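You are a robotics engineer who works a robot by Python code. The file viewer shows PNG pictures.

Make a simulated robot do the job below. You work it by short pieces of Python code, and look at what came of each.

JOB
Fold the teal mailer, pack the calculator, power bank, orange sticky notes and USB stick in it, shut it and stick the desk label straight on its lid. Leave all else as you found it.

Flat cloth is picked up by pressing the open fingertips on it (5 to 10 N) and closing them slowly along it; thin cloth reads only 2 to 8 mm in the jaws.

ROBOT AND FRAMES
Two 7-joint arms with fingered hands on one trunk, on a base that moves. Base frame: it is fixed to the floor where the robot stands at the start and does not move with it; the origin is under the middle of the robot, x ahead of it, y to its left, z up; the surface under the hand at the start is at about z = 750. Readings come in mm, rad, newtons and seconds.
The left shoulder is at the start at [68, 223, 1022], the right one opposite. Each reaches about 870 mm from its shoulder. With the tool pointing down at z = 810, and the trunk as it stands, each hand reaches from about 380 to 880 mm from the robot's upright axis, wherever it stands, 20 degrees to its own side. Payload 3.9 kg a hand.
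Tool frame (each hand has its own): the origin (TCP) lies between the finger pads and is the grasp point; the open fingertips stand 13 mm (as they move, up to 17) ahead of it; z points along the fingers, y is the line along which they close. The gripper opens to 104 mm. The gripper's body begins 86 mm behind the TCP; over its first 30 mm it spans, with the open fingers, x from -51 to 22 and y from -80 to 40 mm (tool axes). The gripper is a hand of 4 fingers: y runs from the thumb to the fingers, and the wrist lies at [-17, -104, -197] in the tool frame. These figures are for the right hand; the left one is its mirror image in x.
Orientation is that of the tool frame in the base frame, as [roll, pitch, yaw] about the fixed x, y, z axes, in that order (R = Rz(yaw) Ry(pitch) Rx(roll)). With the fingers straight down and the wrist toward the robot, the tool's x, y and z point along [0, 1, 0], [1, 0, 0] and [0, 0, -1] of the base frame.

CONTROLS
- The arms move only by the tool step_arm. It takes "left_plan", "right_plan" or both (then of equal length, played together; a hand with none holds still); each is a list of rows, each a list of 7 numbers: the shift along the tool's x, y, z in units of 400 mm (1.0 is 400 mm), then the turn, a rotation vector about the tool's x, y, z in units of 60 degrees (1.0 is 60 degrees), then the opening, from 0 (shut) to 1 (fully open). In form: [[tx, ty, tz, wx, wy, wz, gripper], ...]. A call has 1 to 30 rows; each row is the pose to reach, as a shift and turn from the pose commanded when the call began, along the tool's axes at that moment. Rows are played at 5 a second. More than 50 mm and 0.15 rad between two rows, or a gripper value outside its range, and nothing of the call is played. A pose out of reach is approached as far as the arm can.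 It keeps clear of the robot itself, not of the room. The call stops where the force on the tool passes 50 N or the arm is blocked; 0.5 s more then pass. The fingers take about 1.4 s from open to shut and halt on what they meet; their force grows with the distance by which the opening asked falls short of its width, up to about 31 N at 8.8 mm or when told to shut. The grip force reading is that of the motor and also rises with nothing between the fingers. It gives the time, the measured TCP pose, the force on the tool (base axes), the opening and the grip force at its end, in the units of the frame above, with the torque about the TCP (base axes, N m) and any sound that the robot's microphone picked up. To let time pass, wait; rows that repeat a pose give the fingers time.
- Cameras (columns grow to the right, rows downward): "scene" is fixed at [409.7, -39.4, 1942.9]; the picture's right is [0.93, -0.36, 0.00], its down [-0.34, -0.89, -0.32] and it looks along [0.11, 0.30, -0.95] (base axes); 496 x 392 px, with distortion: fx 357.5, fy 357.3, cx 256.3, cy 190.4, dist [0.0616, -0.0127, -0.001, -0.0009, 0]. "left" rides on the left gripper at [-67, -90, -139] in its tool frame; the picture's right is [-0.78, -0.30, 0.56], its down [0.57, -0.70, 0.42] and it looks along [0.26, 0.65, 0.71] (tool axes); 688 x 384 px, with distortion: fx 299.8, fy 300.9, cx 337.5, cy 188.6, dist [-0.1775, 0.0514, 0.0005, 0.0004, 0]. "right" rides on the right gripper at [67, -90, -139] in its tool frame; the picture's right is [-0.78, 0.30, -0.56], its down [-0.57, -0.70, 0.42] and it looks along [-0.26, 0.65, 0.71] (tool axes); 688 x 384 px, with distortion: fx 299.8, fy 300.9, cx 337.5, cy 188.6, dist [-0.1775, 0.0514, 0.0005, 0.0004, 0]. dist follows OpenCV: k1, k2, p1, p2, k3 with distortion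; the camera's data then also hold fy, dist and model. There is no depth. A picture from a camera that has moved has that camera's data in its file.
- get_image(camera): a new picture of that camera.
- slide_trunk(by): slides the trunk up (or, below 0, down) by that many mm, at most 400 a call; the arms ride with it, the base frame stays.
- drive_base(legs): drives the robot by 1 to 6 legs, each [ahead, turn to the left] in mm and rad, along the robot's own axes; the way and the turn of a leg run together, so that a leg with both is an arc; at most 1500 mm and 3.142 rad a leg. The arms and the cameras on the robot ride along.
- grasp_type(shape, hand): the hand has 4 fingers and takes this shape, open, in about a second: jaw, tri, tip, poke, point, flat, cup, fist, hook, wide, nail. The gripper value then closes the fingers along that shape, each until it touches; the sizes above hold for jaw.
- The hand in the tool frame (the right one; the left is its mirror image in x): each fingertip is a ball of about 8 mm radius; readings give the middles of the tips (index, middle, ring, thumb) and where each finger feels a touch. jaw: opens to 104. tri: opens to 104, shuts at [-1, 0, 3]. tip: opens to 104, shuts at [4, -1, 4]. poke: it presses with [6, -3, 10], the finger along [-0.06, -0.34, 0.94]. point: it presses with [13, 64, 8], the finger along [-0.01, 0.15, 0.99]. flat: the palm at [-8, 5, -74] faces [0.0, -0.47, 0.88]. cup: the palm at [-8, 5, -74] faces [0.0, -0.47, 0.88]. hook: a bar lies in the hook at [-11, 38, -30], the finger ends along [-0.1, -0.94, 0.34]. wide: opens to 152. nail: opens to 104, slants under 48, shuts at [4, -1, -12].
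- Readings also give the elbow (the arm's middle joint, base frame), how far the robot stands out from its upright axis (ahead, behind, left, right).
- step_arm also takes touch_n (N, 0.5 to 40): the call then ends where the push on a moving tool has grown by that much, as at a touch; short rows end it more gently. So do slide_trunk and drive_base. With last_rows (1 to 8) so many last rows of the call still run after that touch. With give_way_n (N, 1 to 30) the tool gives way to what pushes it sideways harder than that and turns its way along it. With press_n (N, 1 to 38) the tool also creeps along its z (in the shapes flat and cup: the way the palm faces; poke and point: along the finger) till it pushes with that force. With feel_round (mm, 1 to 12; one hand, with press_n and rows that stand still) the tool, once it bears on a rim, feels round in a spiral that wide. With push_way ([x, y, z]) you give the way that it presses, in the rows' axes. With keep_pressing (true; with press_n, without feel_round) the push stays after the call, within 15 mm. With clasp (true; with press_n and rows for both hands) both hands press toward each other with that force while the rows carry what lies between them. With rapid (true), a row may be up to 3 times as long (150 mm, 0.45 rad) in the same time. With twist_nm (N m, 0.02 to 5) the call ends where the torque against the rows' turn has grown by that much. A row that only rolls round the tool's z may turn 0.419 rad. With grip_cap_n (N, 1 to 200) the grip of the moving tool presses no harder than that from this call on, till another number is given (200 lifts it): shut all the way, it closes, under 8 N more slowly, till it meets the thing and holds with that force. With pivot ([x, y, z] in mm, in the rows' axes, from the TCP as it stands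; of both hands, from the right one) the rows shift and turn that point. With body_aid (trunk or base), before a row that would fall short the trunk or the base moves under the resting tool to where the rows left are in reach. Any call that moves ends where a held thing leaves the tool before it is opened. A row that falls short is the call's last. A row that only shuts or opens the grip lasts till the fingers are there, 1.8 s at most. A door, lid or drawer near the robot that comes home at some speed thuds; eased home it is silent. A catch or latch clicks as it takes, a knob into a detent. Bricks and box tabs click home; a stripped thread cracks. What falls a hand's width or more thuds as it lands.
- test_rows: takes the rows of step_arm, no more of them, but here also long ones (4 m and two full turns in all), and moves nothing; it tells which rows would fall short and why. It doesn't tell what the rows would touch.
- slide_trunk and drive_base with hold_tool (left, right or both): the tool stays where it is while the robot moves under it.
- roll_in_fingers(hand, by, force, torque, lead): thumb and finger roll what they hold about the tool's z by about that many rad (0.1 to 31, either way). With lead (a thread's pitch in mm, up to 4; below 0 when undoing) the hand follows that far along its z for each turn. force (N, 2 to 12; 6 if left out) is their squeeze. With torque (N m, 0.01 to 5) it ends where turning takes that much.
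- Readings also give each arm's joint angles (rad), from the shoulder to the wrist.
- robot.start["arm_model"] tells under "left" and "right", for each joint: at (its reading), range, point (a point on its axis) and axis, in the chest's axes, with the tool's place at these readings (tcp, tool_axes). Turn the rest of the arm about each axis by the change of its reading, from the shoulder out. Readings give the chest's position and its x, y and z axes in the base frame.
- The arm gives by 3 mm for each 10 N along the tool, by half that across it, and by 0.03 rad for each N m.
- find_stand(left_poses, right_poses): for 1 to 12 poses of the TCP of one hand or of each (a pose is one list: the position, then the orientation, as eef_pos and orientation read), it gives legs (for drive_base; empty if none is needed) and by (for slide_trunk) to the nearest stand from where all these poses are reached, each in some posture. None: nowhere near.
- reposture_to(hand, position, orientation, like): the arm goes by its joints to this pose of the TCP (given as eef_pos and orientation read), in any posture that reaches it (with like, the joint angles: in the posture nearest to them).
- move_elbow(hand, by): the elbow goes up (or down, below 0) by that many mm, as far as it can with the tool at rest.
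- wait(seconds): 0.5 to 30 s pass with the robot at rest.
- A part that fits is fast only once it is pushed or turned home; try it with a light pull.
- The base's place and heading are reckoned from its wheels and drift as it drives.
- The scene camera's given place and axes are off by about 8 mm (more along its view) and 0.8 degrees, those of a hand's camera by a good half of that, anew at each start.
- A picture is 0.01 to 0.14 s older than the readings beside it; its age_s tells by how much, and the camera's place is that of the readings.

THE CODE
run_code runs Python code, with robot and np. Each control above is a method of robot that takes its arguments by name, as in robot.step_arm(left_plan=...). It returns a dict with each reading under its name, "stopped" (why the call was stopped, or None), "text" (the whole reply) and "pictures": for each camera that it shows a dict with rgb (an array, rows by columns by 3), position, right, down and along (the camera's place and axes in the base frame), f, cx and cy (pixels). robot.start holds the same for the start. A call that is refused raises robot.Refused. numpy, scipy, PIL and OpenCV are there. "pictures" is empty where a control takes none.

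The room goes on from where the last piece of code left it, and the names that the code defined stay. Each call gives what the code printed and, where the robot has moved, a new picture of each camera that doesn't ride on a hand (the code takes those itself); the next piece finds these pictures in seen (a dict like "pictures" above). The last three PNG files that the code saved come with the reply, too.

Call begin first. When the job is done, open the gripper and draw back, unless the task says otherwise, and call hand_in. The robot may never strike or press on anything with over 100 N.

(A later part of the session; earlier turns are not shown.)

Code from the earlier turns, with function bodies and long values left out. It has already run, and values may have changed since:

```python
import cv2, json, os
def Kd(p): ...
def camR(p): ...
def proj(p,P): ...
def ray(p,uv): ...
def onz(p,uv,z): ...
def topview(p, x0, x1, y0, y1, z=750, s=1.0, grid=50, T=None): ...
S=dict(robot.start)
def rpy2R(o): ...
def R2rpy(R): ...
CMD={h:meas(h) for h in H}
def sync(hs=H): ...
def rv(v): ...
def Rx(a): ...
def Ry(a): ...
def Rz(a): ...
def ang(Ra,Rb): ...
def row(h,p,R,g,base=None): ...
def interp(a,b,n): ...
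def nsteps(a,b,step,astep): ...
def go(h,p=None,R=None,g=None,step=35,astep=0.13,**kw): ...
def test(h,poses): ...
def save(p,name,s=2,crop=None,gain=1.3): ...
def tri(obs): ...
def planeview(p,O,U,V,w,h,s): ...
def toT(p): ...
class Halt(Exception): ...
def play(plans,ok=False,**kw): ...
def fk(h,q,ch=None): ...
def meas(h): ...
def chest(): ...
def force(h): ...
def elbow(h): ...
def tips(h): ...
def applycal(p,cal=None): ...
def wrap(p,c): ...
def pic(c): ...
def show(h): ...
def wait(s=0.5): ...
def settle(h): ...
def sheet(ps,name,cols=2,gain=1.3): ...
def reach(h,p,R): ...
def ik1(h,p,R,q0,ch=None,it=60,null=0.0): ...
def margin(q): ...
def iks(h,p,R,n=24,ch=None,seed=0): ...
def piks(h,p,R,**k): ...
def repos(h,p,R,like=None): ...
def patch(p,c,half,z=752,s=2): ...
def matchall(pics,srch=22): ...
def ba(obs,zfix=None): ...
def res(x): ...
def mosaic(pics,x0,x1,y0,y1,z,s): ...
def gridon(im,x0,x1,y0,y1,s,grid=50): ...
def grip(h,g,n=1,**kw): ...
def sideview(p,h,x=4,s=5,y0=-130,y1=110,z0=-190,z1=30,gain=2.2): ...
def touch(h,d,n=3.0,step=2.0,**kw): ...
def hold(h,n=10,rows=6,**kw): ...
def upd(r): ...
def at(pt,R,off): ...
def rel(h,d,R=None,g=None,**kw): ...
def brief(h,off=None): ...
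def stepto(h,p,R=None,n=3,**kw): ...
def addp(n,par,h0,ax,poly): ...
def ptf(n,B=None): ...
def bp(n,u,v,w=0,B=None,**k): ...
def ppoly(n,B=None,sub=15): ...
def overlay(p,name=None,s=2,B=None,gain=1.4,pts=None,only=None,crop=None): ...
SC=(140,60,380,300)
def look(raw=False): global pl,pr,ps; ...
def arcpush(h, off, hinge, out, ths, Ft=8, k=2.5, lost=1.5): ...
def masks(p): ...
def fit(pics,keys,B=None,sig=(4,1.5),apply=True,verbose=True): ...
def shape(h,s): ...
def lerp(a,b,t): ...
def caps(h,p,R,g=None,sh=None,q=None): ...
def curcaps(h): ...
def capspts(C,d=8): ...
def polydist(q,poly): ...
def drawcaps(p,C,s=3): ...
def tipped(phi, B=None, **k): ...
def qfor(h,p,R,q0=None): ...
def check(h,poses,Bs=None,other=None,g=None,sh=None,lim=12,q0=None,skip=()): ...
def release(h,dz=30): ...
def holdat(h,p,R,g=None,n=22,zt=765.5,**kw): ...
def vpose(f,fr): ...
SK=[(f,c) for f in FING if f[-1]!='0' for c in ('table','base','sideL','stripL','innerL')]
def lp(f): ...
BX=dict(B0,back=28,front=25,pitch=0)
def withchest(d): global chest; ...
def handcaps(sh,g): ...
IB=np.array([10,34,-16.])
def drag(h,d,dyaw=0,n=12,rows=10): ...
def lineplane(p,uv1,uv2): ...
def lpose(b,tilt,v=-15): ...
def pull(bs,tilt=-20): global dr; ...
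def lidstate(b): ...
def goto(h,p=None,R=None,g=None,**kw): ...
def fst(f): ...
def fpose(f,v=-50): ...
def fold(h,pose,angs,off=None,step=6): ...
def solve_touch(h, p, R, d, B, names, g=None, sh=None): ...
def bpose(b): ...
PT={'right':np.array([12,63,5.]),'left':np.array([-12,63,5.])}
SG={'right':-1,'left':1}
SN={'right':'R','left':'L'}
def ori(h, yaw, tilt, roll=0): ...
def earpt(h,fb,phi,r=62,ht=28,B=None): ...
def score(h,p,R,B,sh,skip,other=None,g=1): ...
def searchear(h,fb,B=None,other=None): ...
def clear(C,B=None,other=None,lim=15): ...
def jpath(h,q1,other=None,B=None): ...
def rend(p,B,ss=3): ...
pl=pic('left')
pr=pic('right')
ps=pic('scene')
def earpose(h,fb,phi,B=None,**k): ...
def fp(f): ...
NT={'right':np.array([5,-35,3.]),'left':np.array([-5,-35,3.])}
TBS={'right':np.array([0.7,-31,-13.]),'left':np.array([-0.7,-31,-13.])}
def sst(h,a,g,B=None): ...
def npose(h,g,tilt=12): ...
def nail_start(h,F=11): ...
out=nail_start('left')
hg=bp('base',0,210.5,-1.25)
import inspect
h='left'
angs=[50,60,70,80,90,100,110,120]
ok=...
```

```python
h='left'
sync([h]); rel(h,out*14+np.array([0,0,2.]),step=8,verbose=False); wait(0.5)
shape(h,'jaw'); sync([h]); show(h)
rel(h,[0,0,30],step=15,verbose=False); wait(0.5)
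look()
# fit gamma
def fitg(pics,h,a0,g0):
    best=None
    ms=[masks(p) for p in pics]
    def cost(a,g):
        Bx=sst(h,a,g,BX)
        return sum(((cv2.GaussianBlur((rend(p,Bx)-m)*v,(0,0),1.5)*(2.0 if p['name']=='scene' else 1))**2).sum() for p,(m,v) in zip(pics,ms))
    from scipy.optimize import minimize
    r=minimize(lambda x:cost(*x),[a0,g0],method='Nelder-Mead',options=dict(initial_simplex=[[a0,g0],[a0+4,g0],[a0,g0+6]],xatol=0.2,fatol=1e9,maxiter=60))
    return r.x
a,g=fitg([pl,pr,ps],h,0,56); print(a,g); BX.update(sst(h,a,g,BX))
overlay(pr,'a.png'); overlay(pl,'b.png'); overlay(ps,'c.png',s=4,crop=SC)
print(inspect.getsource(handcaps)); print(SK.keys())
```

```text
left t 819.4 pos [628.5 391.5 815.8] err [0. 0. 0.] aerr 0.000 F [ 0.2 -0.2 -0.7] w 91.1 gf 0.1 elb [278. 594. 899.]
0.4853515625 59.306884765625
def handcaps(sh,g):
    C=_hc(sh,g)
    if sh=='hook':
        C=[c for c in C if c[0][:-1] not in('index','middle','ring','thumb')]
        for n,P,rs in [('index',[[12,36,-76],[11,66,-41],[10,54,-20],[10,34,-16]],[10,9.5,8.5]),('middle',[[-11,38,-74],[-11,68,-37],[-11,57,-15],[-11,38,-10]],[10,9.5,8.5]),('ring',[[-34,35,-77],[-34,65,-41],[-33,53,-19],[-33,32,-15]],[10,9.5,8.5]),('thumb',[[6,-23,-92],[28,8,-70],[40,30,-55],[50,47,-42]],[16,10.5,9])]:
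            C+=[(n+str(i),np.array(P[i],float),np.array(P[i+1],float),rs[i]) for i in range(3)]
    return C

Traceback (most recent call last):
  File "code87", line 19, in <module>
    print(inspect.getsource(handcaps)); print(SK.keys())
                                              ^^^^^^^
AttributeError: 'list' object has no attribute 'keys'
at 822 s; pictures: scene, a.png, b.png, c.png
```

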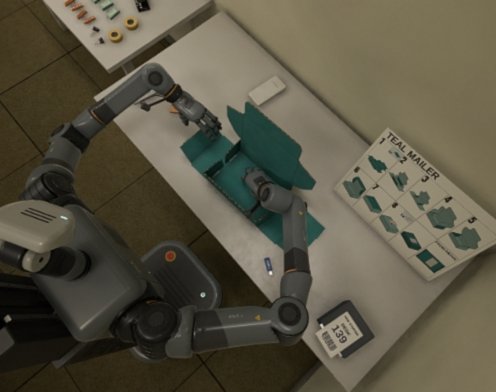

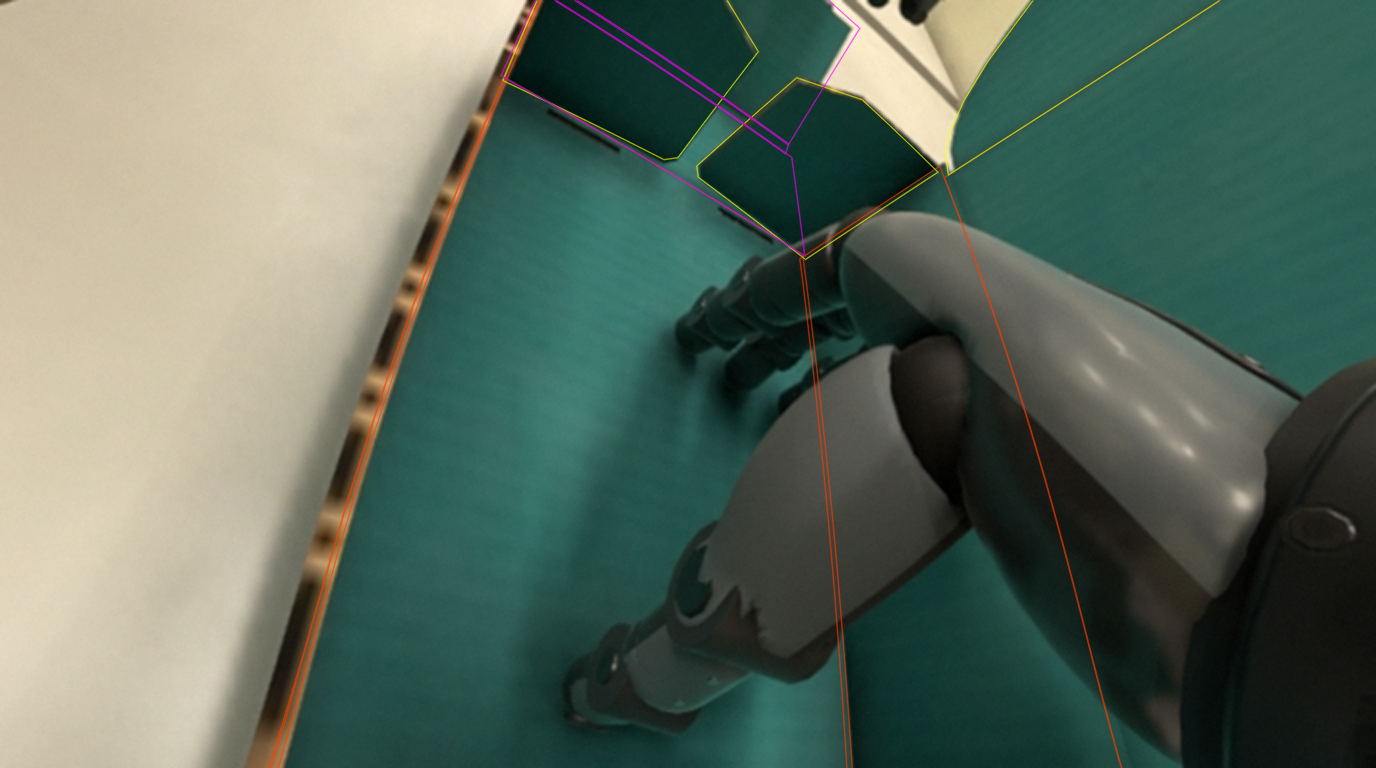

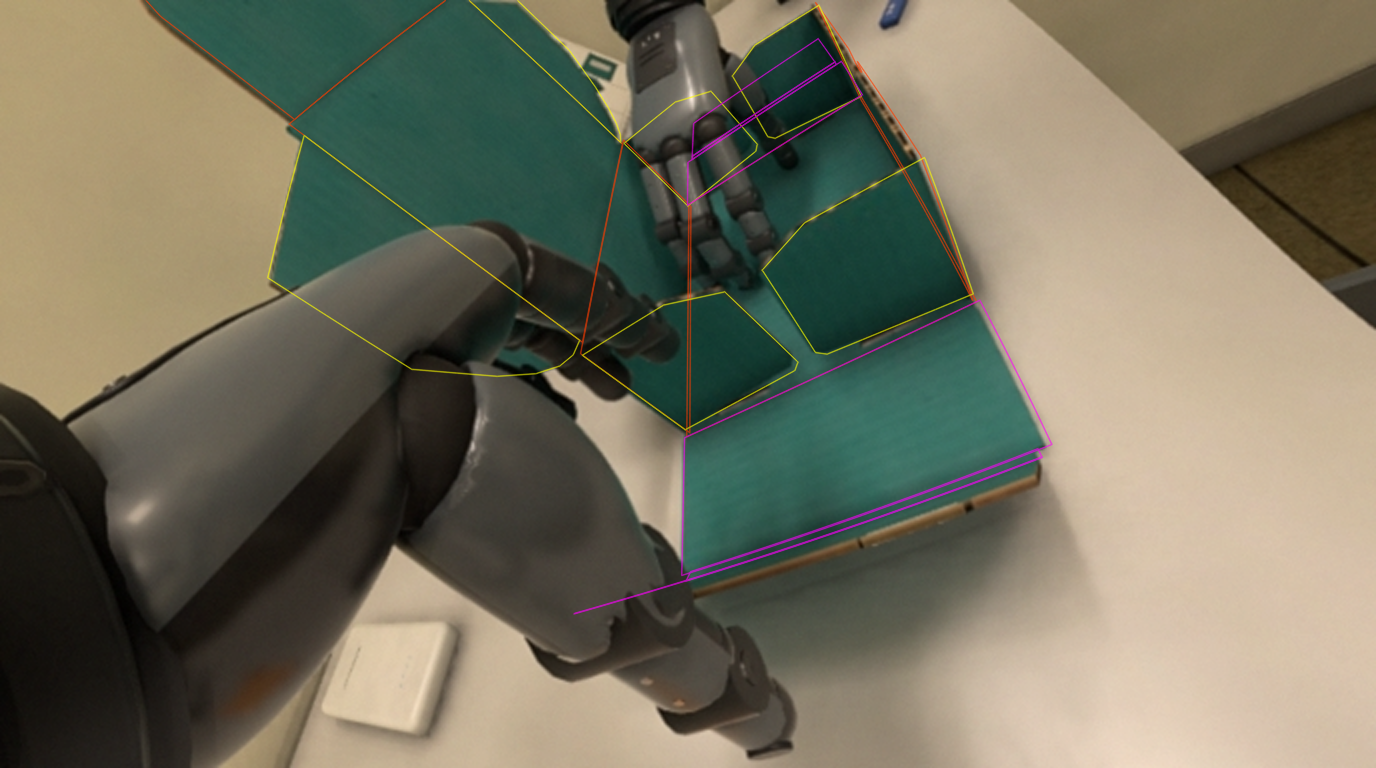

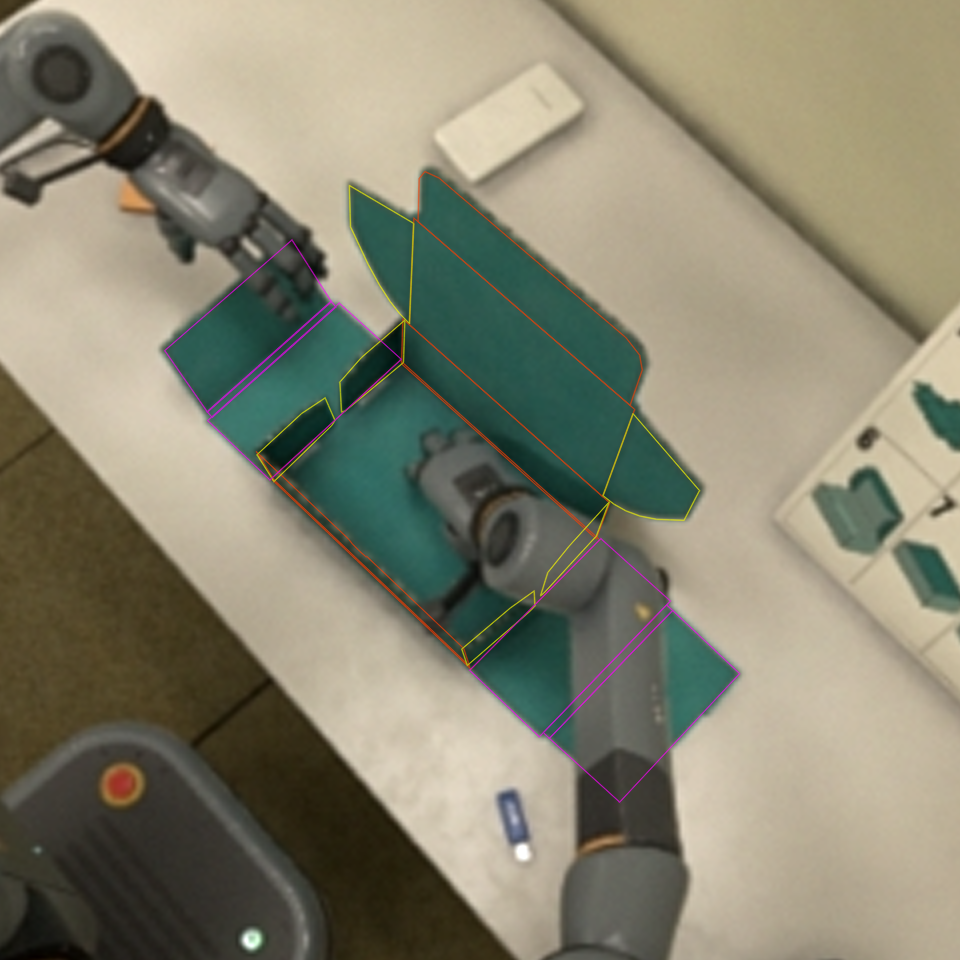

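```python
print(SK)
def Bpose(h,a,g,tilt,r=60,u=-10,yaw=90):
    R=ori(h,yaw,tilt); return at(bp('inner'+SN[h],u,SG[h]*(214+r),-1.25,B=sst(h,a,g,BX)),R,np.array([0,0,3.])),R
As=[0,15,30,45,60,75,90]; Ts=np.interp(As,[0,90],[24,-30])
check(h,[Bpose(h,a,58,t) for a,t in zip(As,Ts)],[sst(h,a,58,BX) for a in As],curcaps('right'),g=0.02,lim=25,skip=[(n+str(i),'innerL') for n in('thumb','index','middle','ring') for i in (1,2)])
print(test(h,[Bpose(h,a,58,t) for a,t in zip(As,Ts)]))
```

```text
[('index1', 'table'), ('index1', 'base'), ('index1', 'sideL'), ('index1', 'stripL'), ('index1', 'innerL'), ('index2', 'table'), ('index2', 'base'), ('index2', 'sideL'), ('index2', 'stripL'), ('index2', 'innerL'), ('middle1', 'table'), ('middle1', 'base'), ('middle1', 'sideL'), ('middle1', 'stripL'), ('middle1', 'innerL'), ('middle2', 'table'), ('middle2', 'base'), ('middle2', 'sideL'), ('middle2', 'stripL'), ('middle2', 'innerL'), ('ring1', 'table'), ('ring1', 'base'), ('ring1', 'sideL'), ('ring1', 'stripL'), ('ring1', 'innerL'), ('ring2', 'table'), ('ring2', 'base'), ('ring2', 'sideL'), ('ring2', 'stripL'), ('ring2', 'innerL'), ('thumb1', 'table'), ('thumb1', 'base'), ('thumb1', 'sideL'), ('thumb1', 'stripL'), ('thumb1', 'innerL'), ('thumb2', 'table'), ('thumb2', 'base'), ('thumb2', 'sideL'), ('thumb2', 'stripL'), ('thumb2', 'innerL')]
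0 [605. 396. 808.] ik 0 m 0.55 [(24, 'thumb0', 'innerL')]
1 [606. 378. 838.] ik 0 m 0.64 []
2 [608. 353. 861.] ik 0 m 0.69 []
3 [610. 322. 877.] ik 0 m 0.70 []
4 [613. 288. 885.] ik 0 m 0.68 []
5 [615. 253. 884.] ik 0 m 0.57 [(24, 'index0', 'innerL'), (24, 'middle0', 'innerL')]
6 [618. 220. 874.] ik 0 m 0.48 [(9, 'j6', 'tuck'), (14, 'fore', 'tuck'), (16, 'middle0', 'otherarm'), (16, 'middle1', 'otherarm'), (20, 'index0', 'otherarm'), (21, 'index1', 'otherarm'), (21, 'ring0', 'otherarm')]
every row is in reach
left fingertips at the last pose, as now bent (base frame): [[512.0, 372.0, 843.0], [533.0, 381.0, 842.0], [556.0, 389.0, 845.0], [480.0, 470.0, 904.0]]
at 824 s; pictures: scene
```

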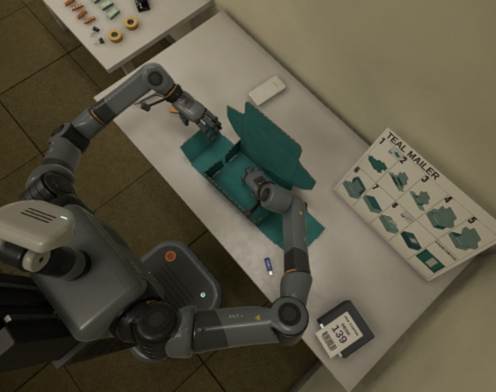

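```python
def Bp(h,a):
    return Bpose(h,a,np.interp(a,[0,90],[58,32]),np.interp(a,[0,90],[26,-16]))
SKI=[(n+str(i),'inner'+s) for n in('thumb','index','middle','ring') for i in (1,2) for s in 'LR']
check(h,[Bp(h,a) for a in As],[sst(h,a,np.interp(a,[0,90],[58,32]),BX) for a in As],curcaps('right'),g=0.02,lim=25,skip=SKI)
p,R=Bp(h,0)
pre=p-R[:,2]*45
check(h,[(pre,R),(p,R)],BX,curcaps('right'),g=0.45,lim=25)
go(h,[CMD[h][0][0],CMD[h][0][1]+10,860],g=0.45,verbose=False)
goto(h,pre,R); goto(h,p,R,step=12); show(h)
look()
```

```text
0 [605. 397. 808.] ik 0 m 0.54 [(25, 'thumb0', 'innerL')]
1 [606. 383. 836.] ik 0 m 0.63 []
2 [607. 362. 860.] ik 0 m 0.70 []
3 [609. 336. 879.] ik 0 m 0.73 []
4 [611. 307. 891.] ik 0 m 0.74 []
5 [614. 274. 896.] ik 0 m 0.70 []
6 [616. 241. 894.] ik 0 m 0.59 []
0 [603. 416. 849.] ik 0 m 0.50 []
1 [605. 397. 808.] ik 0 m 0.61 [(20, 'index2', 'innerL'), (20, 'middle2', 'innerL'), (20, 'ring2', 'innerL'), (23, 'thumb2', 'innerL'), (24, 'thumb1', 'innerL')]
left t 830.2 pos [604.2 395.5 809. ] err [-0.4 -1.1  0.8] aerr 0.009 F [-0.2 -0.2 -0.2] w 46.9 gf 0.0 elb [273. 578. 878.]
at 831 s; pictures: scene, a.png, b.png, c.png
```

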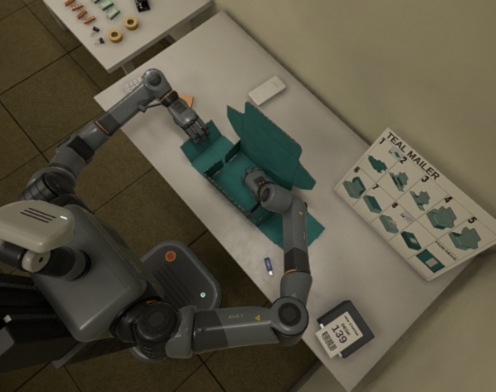

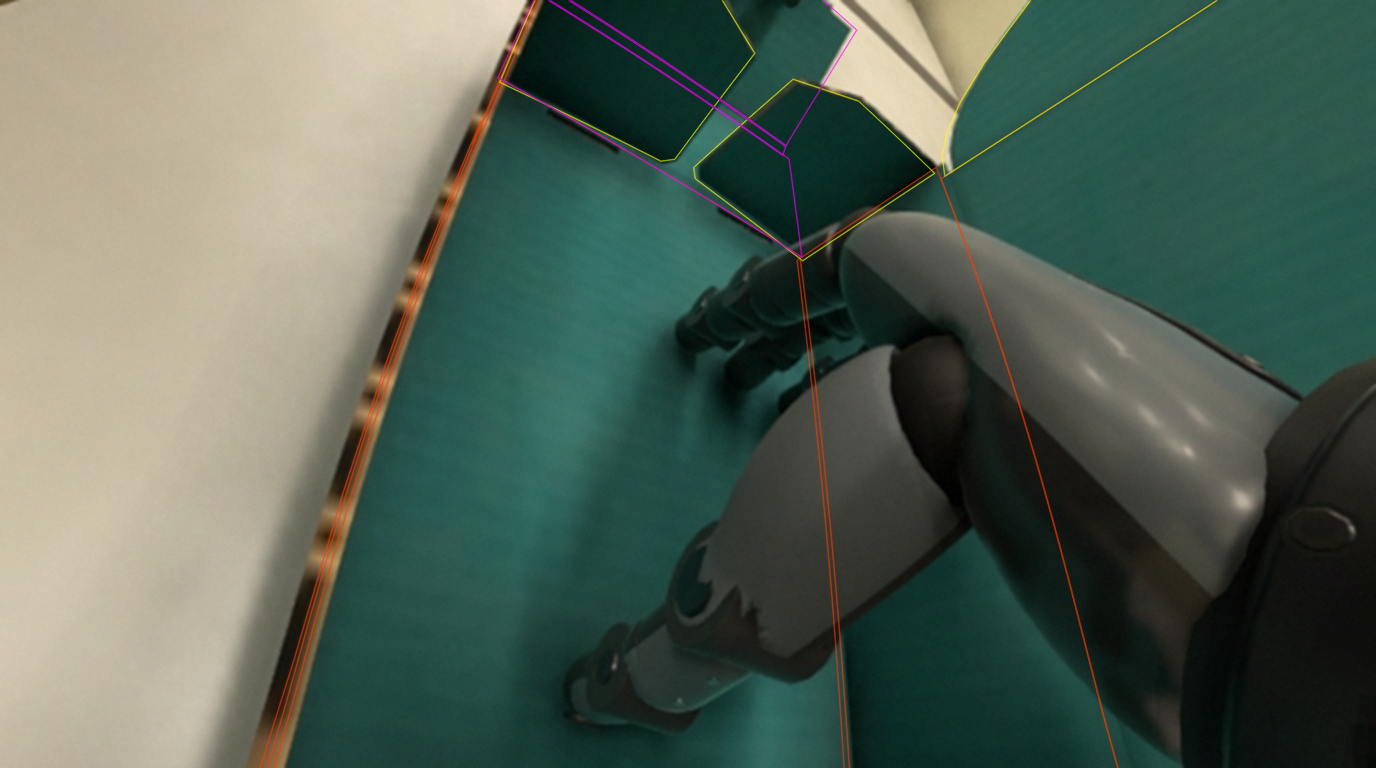

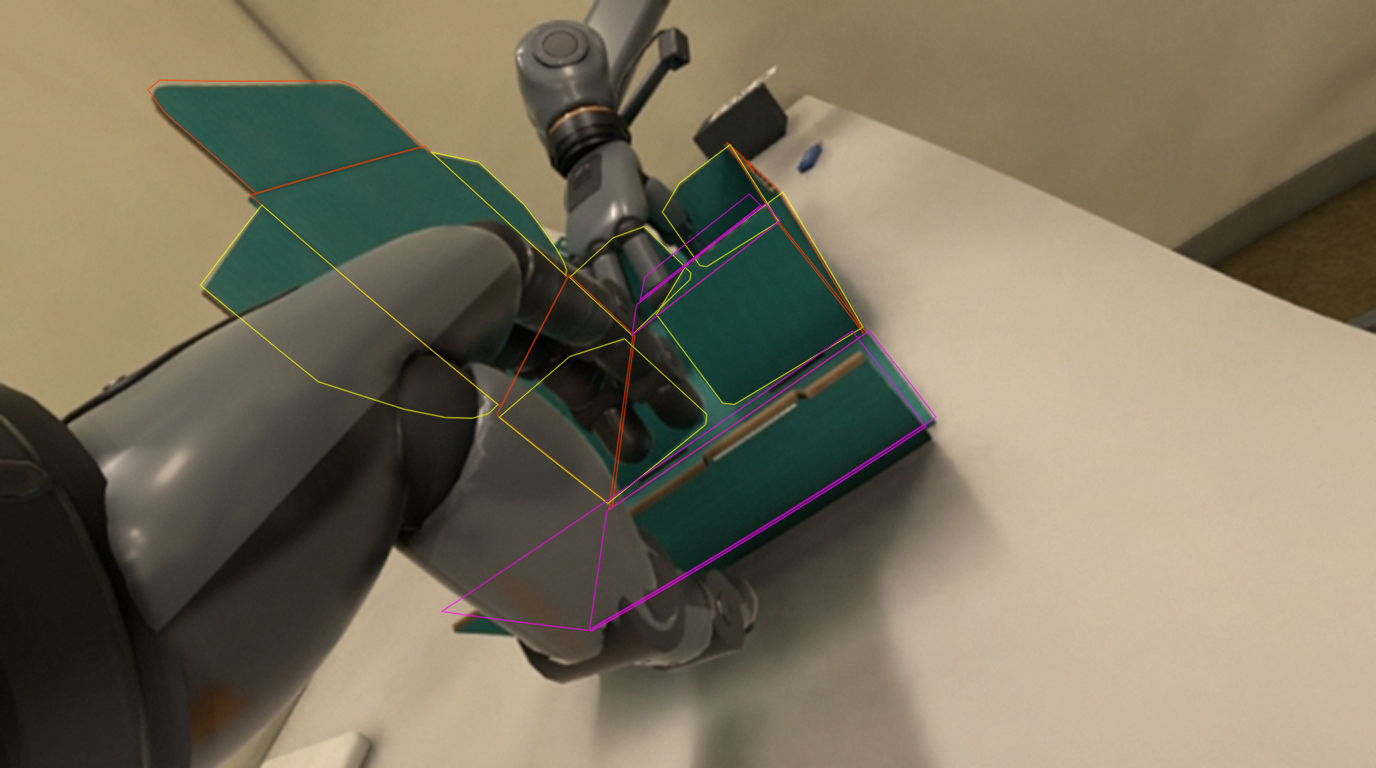

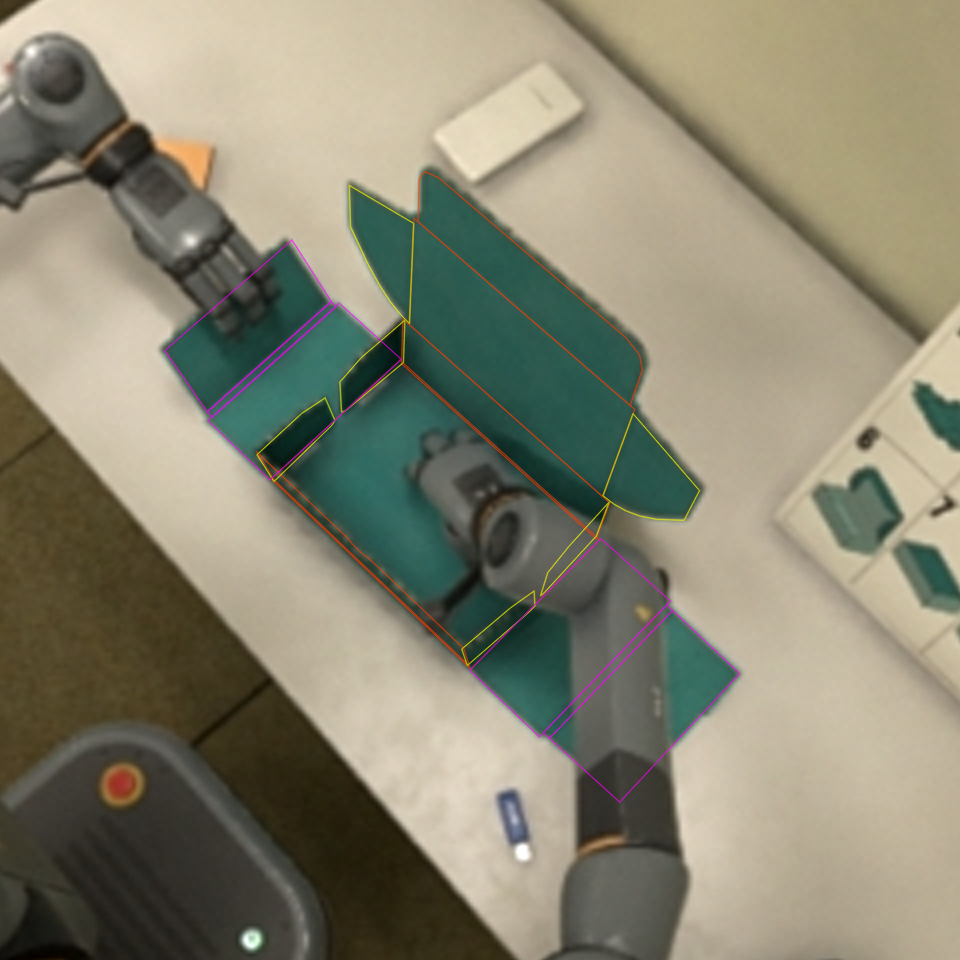

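```python
upd(robot.move_elbow(hand=h,by=70)); show(h)
grip(h,0.0,1,grip_cap_n=10); wait(0.5); show(h); print(S.get('left_touch'))
for a in [4,8,14,20,28,36,45]:
    go(h,*Bp(h,a),step=6,verbose=False); print(a,end=' '); brief(h)
    if np.linalg.norm(force(h))>14: break
look()
```

```text
left t 834.0 pos [604.5 395.1 809. ] err [-0.1 -1.5  0.8] aerr 0.010 F [-0.9  0.2 -0.5] w 46.9 gf 0.0 elb [270. 623. 942.]
left t 836.6 pos [605.1 395.9 808.5] err [ 0.5 -0.7  0.3] aerr 0.011 F [ 0.1 -0.4 -0.5] w 0.0 gf 10.0 elb [270. 625. 942.]
left t 837.2 pos [605.1 396.  808.5] err [ 0.5 -0.6  0.3] aerr 0.011 F [-0.2 -0.5  0.4] w 0.0 gf 10.5 elb [270. 625. 942.]
[[-6.6, -1.2, 3.8], [11.3, -0.5, 4.3], [29.9, -2.2, 1.1], [0.0, -4.5, 2.4]]
4    [603.6 391.9 816.2] F [ 1.  -0.7 -0.6] tips [-7.2, 3.7, 4.1] [0.2, -10.7, 3.1] touch [[-7.6, -1.1, 3.6], [11.1, -2.0, 3.7], [29.9, -2.0, 1.0], [0.1, -5.2, 2.1]]
8    [604.9 389.3 821.8] F [-1.8 -0.9 -0.8] tips [-7.2, 3.7, 4.1] [0.2, -10.7, 3.1] touch [[-6.8, -2.2, 3.6], [10.6, -2.0, 4.5], [29.5, -1.9, 0.8], [-0.2, -5.0, 2.6]]
14    [605.4 384.1 834.7] F [-1.6 -1.  -1.9] tips [-7.2, 3.7, 4.1] [0.2, -10.7, 3.1] touch [[-6.5, -2.6, 4.5], [11.1, -2.1, 3.2], [29.4, -2.1, 0.6], [-0.1, -4.8, 2.4]]
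20    [606.2 375.4 843.8] F [-1.  -0.7 -2.6] tips [-7.2, 3.7, 4.1] [0.2, -10.7, 3.1] touch [[-7.4, -2.2, 4.2], [11.3, -3.1, 3.3], [29.6, -1.4, -0.2], [0.9, -4.7, 2.6]]
28    [607.8 365.3 856.9] F [-1.3 -0.5 -2.9] tips [-7.2, 3.7, 4.1] [0.2, -10.7, 3.1] touch [[-7.5, -1.8, 4.3], [11.3, -2.2, 3.4], [30.1, -2.3, 0.4], [-1.1, -4.3, 3.0]]
36    [607.4 353.  868.9] F [-0.4 -0.5 -3. ] tips [-7.2, 3.7, 4.1] [0.2, -10.7, 3.1] touch [[-6.9, -2.5, 3.0], [11.0, -2.0, 3.2], [30.0, -1.5, 0.3], [-0.5, -5.7, 3.1]]
45    [609.1 335.3 880.5] F [ 0.6 -0.7 -3.3] tips [-7.2, 3.7, 4.1] [0.2, -10.7, 3.1] touch [[-7.6, -1.8, 3.7], [11.1, -1.7, 2.3], [30.1, -0.3, -0.2], [-0.1, -5.4, 3.4]]
at 846 s; pictures: scene, a.png, b.png, c.png
```

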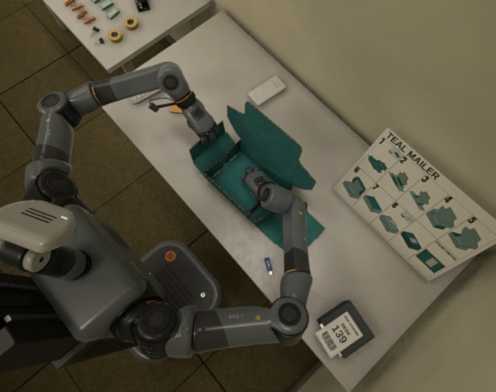

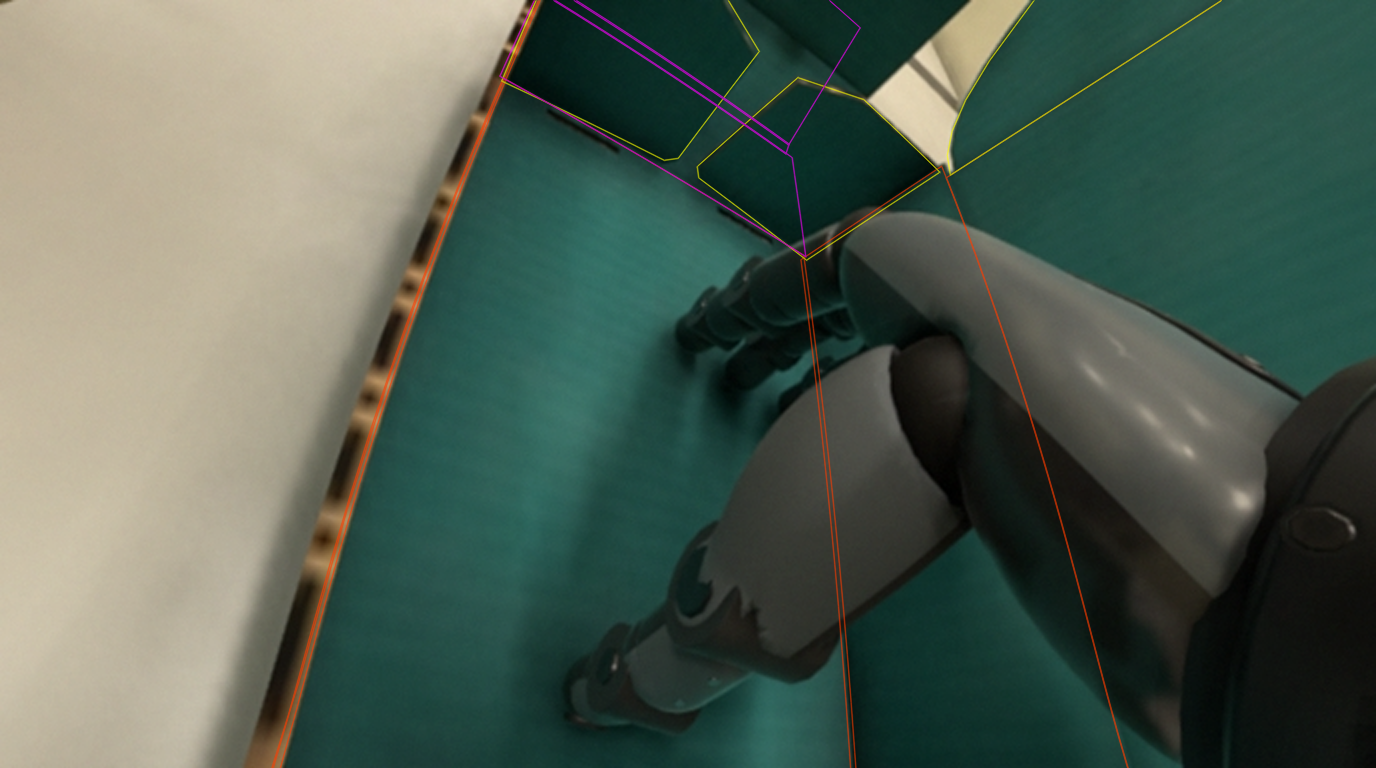

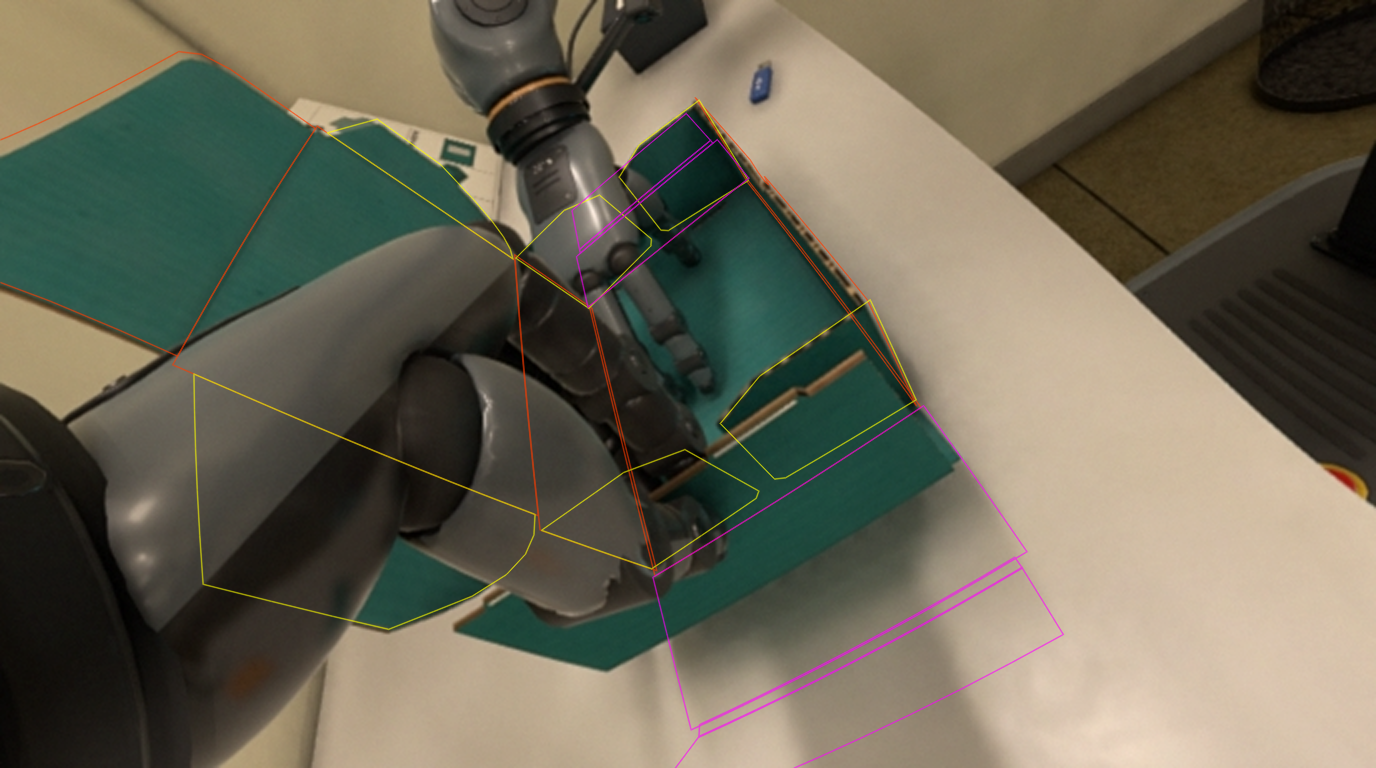

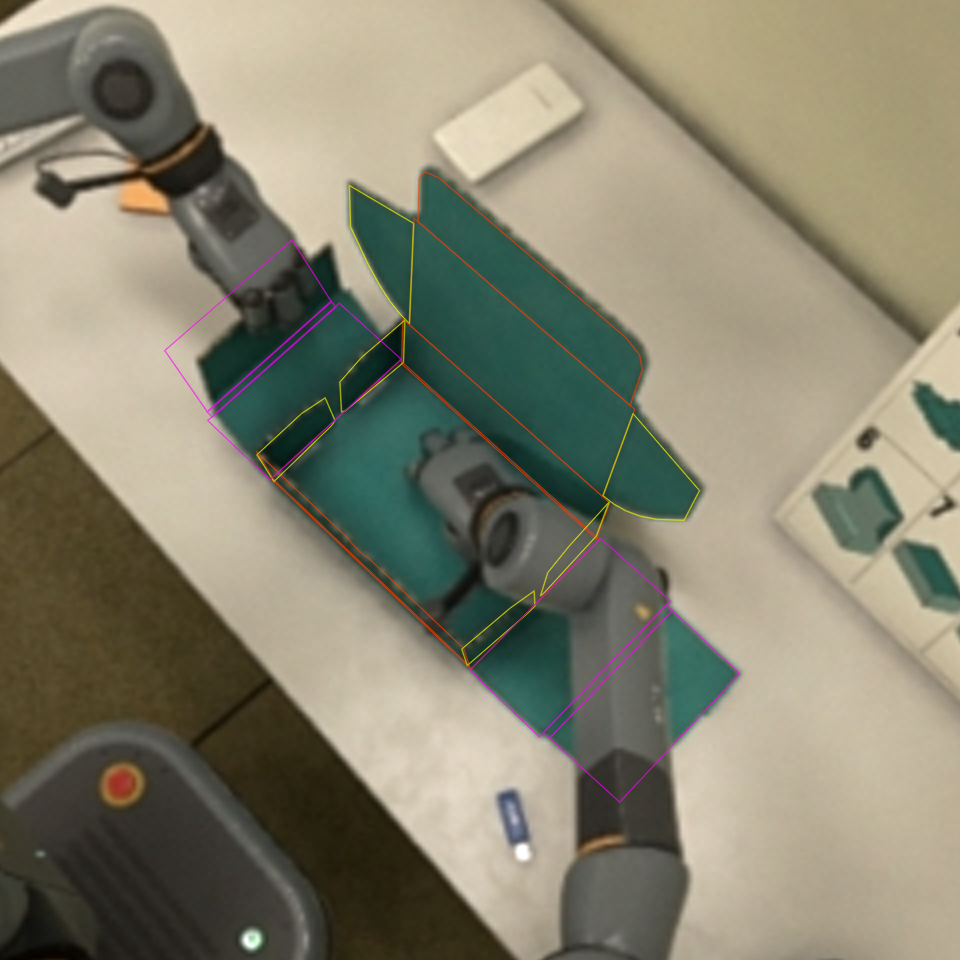

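```python
for a in [54,63,72,78,83,87,90]:
    go(h,*Bp(h,a),step=6,verbose=False); print(a,end=' '); brief(h)
    if np.linalg.norm(force(h))>12: break
BX.update(sst(h,a,np.interp(a,[0,90],[58,32]),BX))
look()
```

```text
54    [609.6 318.8 888. ] F [-1.1  0.6 -2.6] tips [-7.2, 3.7, 4.1] [0.2, -10.7, 3.1] touch [[-7.0, -2.3, 3.2], [10.6, -2.1, 1.6], [30.6, -1.3, -0.6], [0.0, -5.4, 3.7]]
63    [611.4 299.2 893.2] F [-2.7  0.9 -2.8] tips [-7.2, 3.7, 4.1] [0.2, -10.7, 3.1] touch [[-7.3, -2.1, 3.0], [10.7, -0.7, 1.5], [29.9, -0.9, -1.0], [-1.4, -4.9, 4.0]]
72    [613.  280.9 895.9] F [-1.7  0.1 -2.1] tips [-7.2, 3.7, 4.1] [0.2, -10.7, 3.1] touch [[-6.5, -2.5, 2.8], [11.6, -1.0, 2.3], [29.8, -1.3, -0.5], [0.2, -5.2, 3.6]]
78    [614.6 267.1 896.9] F [-2.2  0.8 -2.2] tips [-7.2, 3.7, 4.1] [0.2, -10.7, 3.1] touch [[-7.2, -1.5, 1.9], [11.5, -0.9, -0.2], [30.8, -0.3, -0.4], [0.6, -5.9, 5.0]]
83    [615.9 256.1 897.2] F [-1.5  1.  -2.4] tips [-7.2, 3.7, 4.1] [0.2, -10.7, 3.1] touch [[-7.1, -0.4, 2.2], [11.1, -0.6, 1.1], [30.0, -0.4, -1.1], [0.3, -5.6, 4.8]]
87    [615.4 246.8 897.3] F [-2.7  1.6 -1.4] tips [-7.2, 3.7, 4.1] [0.2, -10.7, 3.1] touch [[-6.5, -0.6, 2.3], [10.7, -0.9, 0.6], [30.4, 0.1, -1.3], [0.5, -5.0, 5.0]]
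90    [616.5 240.4 894.8] F [-1.7  1.5 -0.9] tips [-7.2, 3.7, 4.1] [0.2, -10.7, 3.1] touch [[-7.7, -0.6, 1.9], [11.3, -1.4, 1.0], [30.3, -0.5, 0.2], [-0.1, -4.3, 4.5]]
at 858 s; pictures: scene, a.png, b.png, c.png
```

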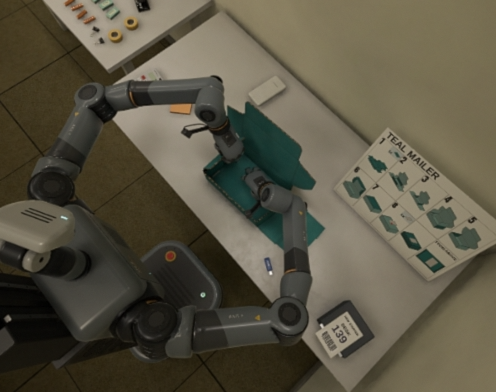

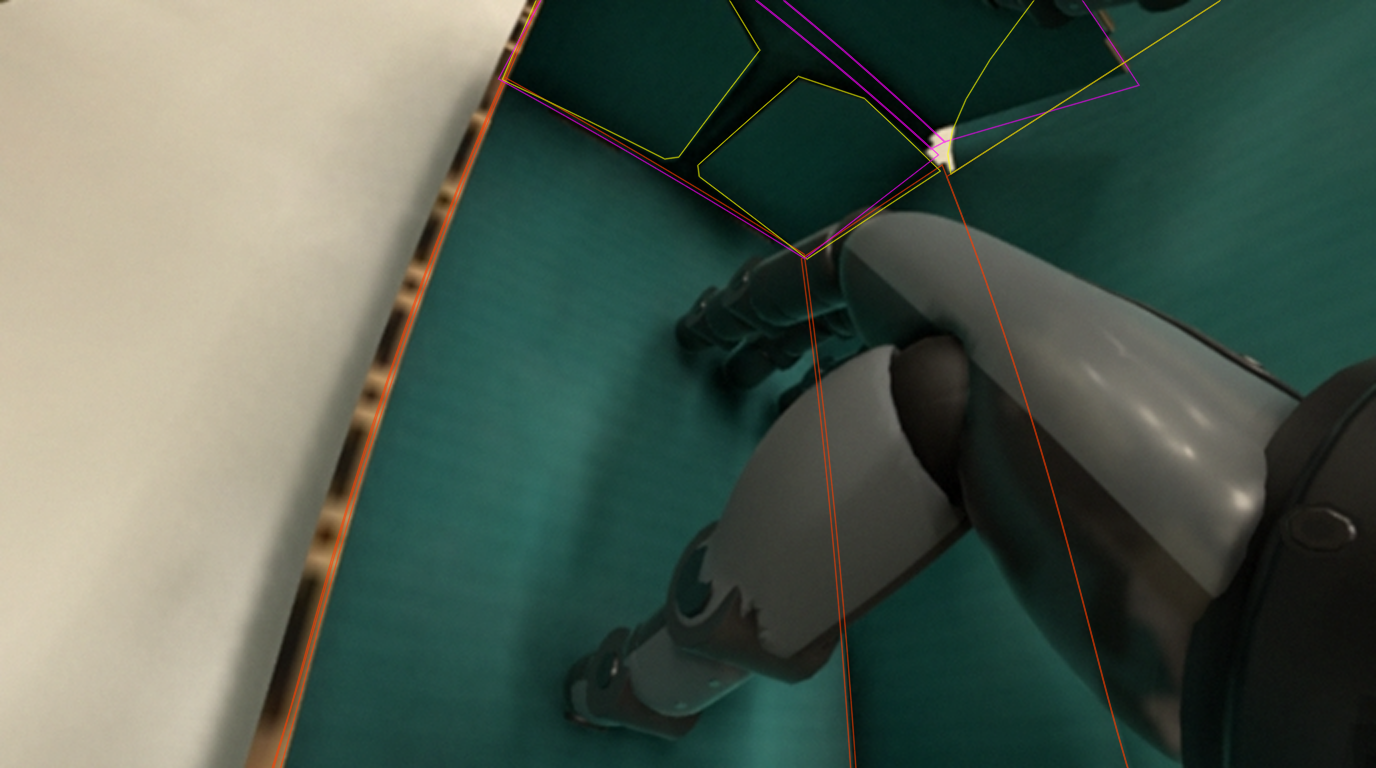

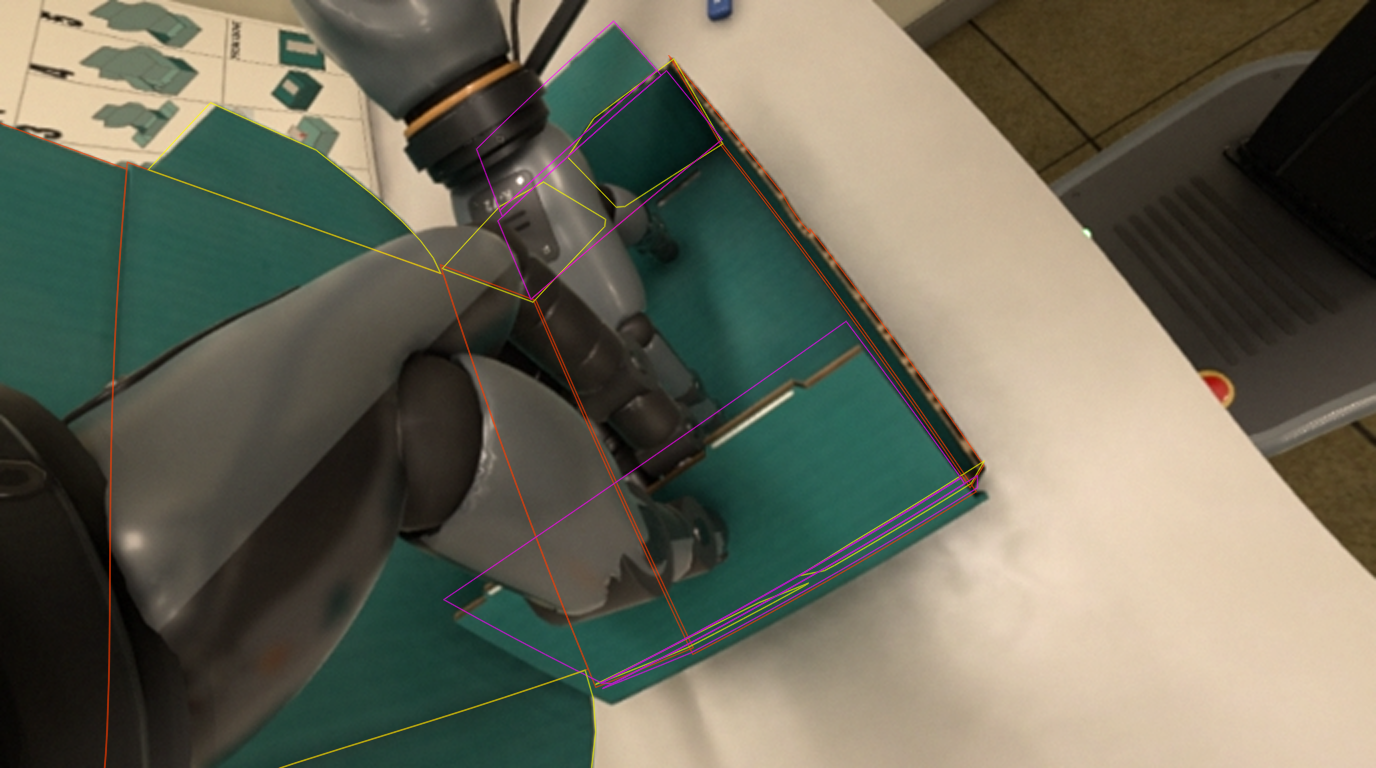

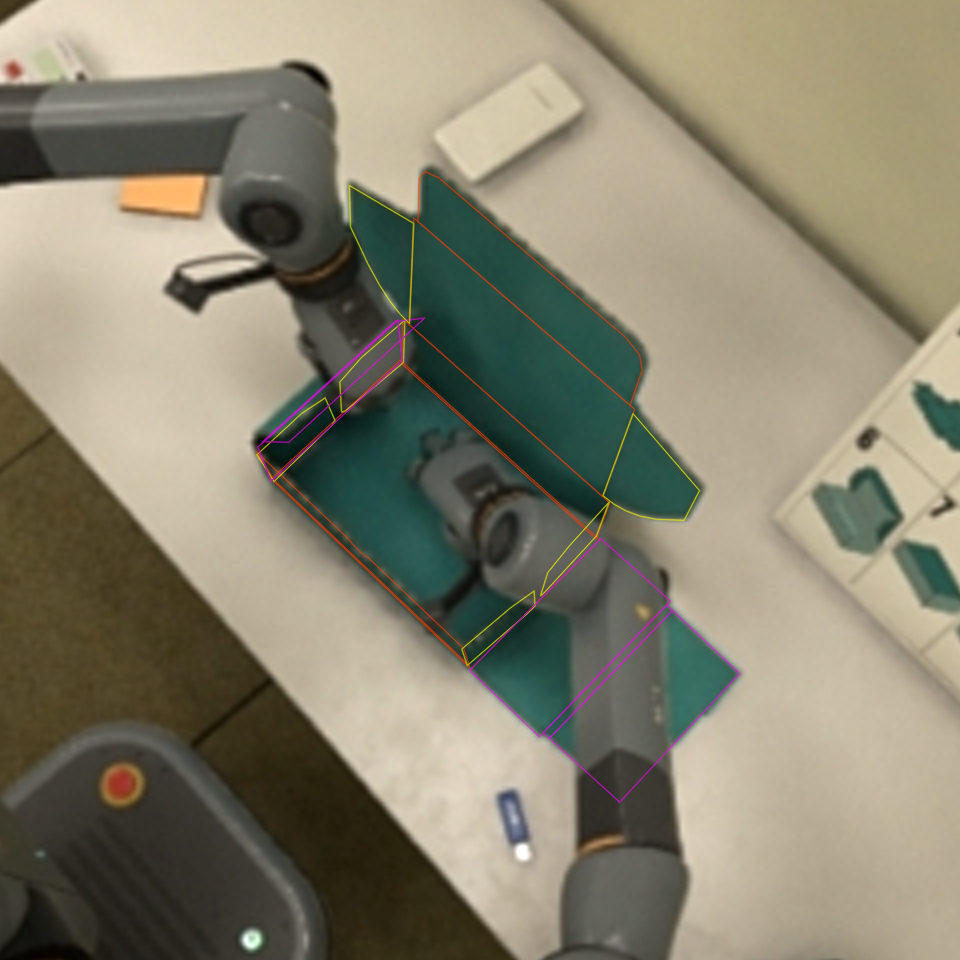

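```python
for a in [93,96,98,100]:
    go(h,*Bp(h,a),step=3,verbose=False); wait(0.5); print(a,end=' '); brief(h)
    if np.linalg.norm(force(h))>6: break
look()
```

```text
93    [618.1 233.3 893.5] F [-1.7  0.9  0.9] tips [-7.2, 3.7, 4.1] [0.2, -10.7, 3.1] touch [[-6.4, -0.8, 1.4], [11.3, -1.3, 0.6], [29.3, 0.0, -1.1], [0.4, -6.0, 5.4]]
96    [616.9 225.6 890.7] F [-1.7  1.8 -0.8] tips [-7.2, 3.7, 4.1] [0.2, -10.7, 3.1] touch [[-7.0, 1.2, -0.2], [11.7, 0.5, 1.7], [30.7, 0.6, -2.1], [-0.2, -5.5, 4.6]]
98    [619.1 222.2 888.6] F [-2.5  4.  -2.5] tips [-7.5, 4.5, 3.7] [-0.2, -11.9, 3.0] touch [[-7.0, -0.2, 0.2], [10.9, -0.8, -0.5], [29.6, 1.6, -2.9], [-0.7, -7.1, 5.6]]
100    [618.  220.6 885.4] F [-3.2  4.7 -2.7] tips [-7.5, 4.5, 3.7] [-0.2, -11.9, 3.0] touch [[-6.1, 1.0, -1.1], [10.7, -0.4, -0.4], [29.4, 1.8, -2.0], [-0.4, -6.8, 6.3]]
at 867 s; pictures: scene, a.png, b.png, c.png
```

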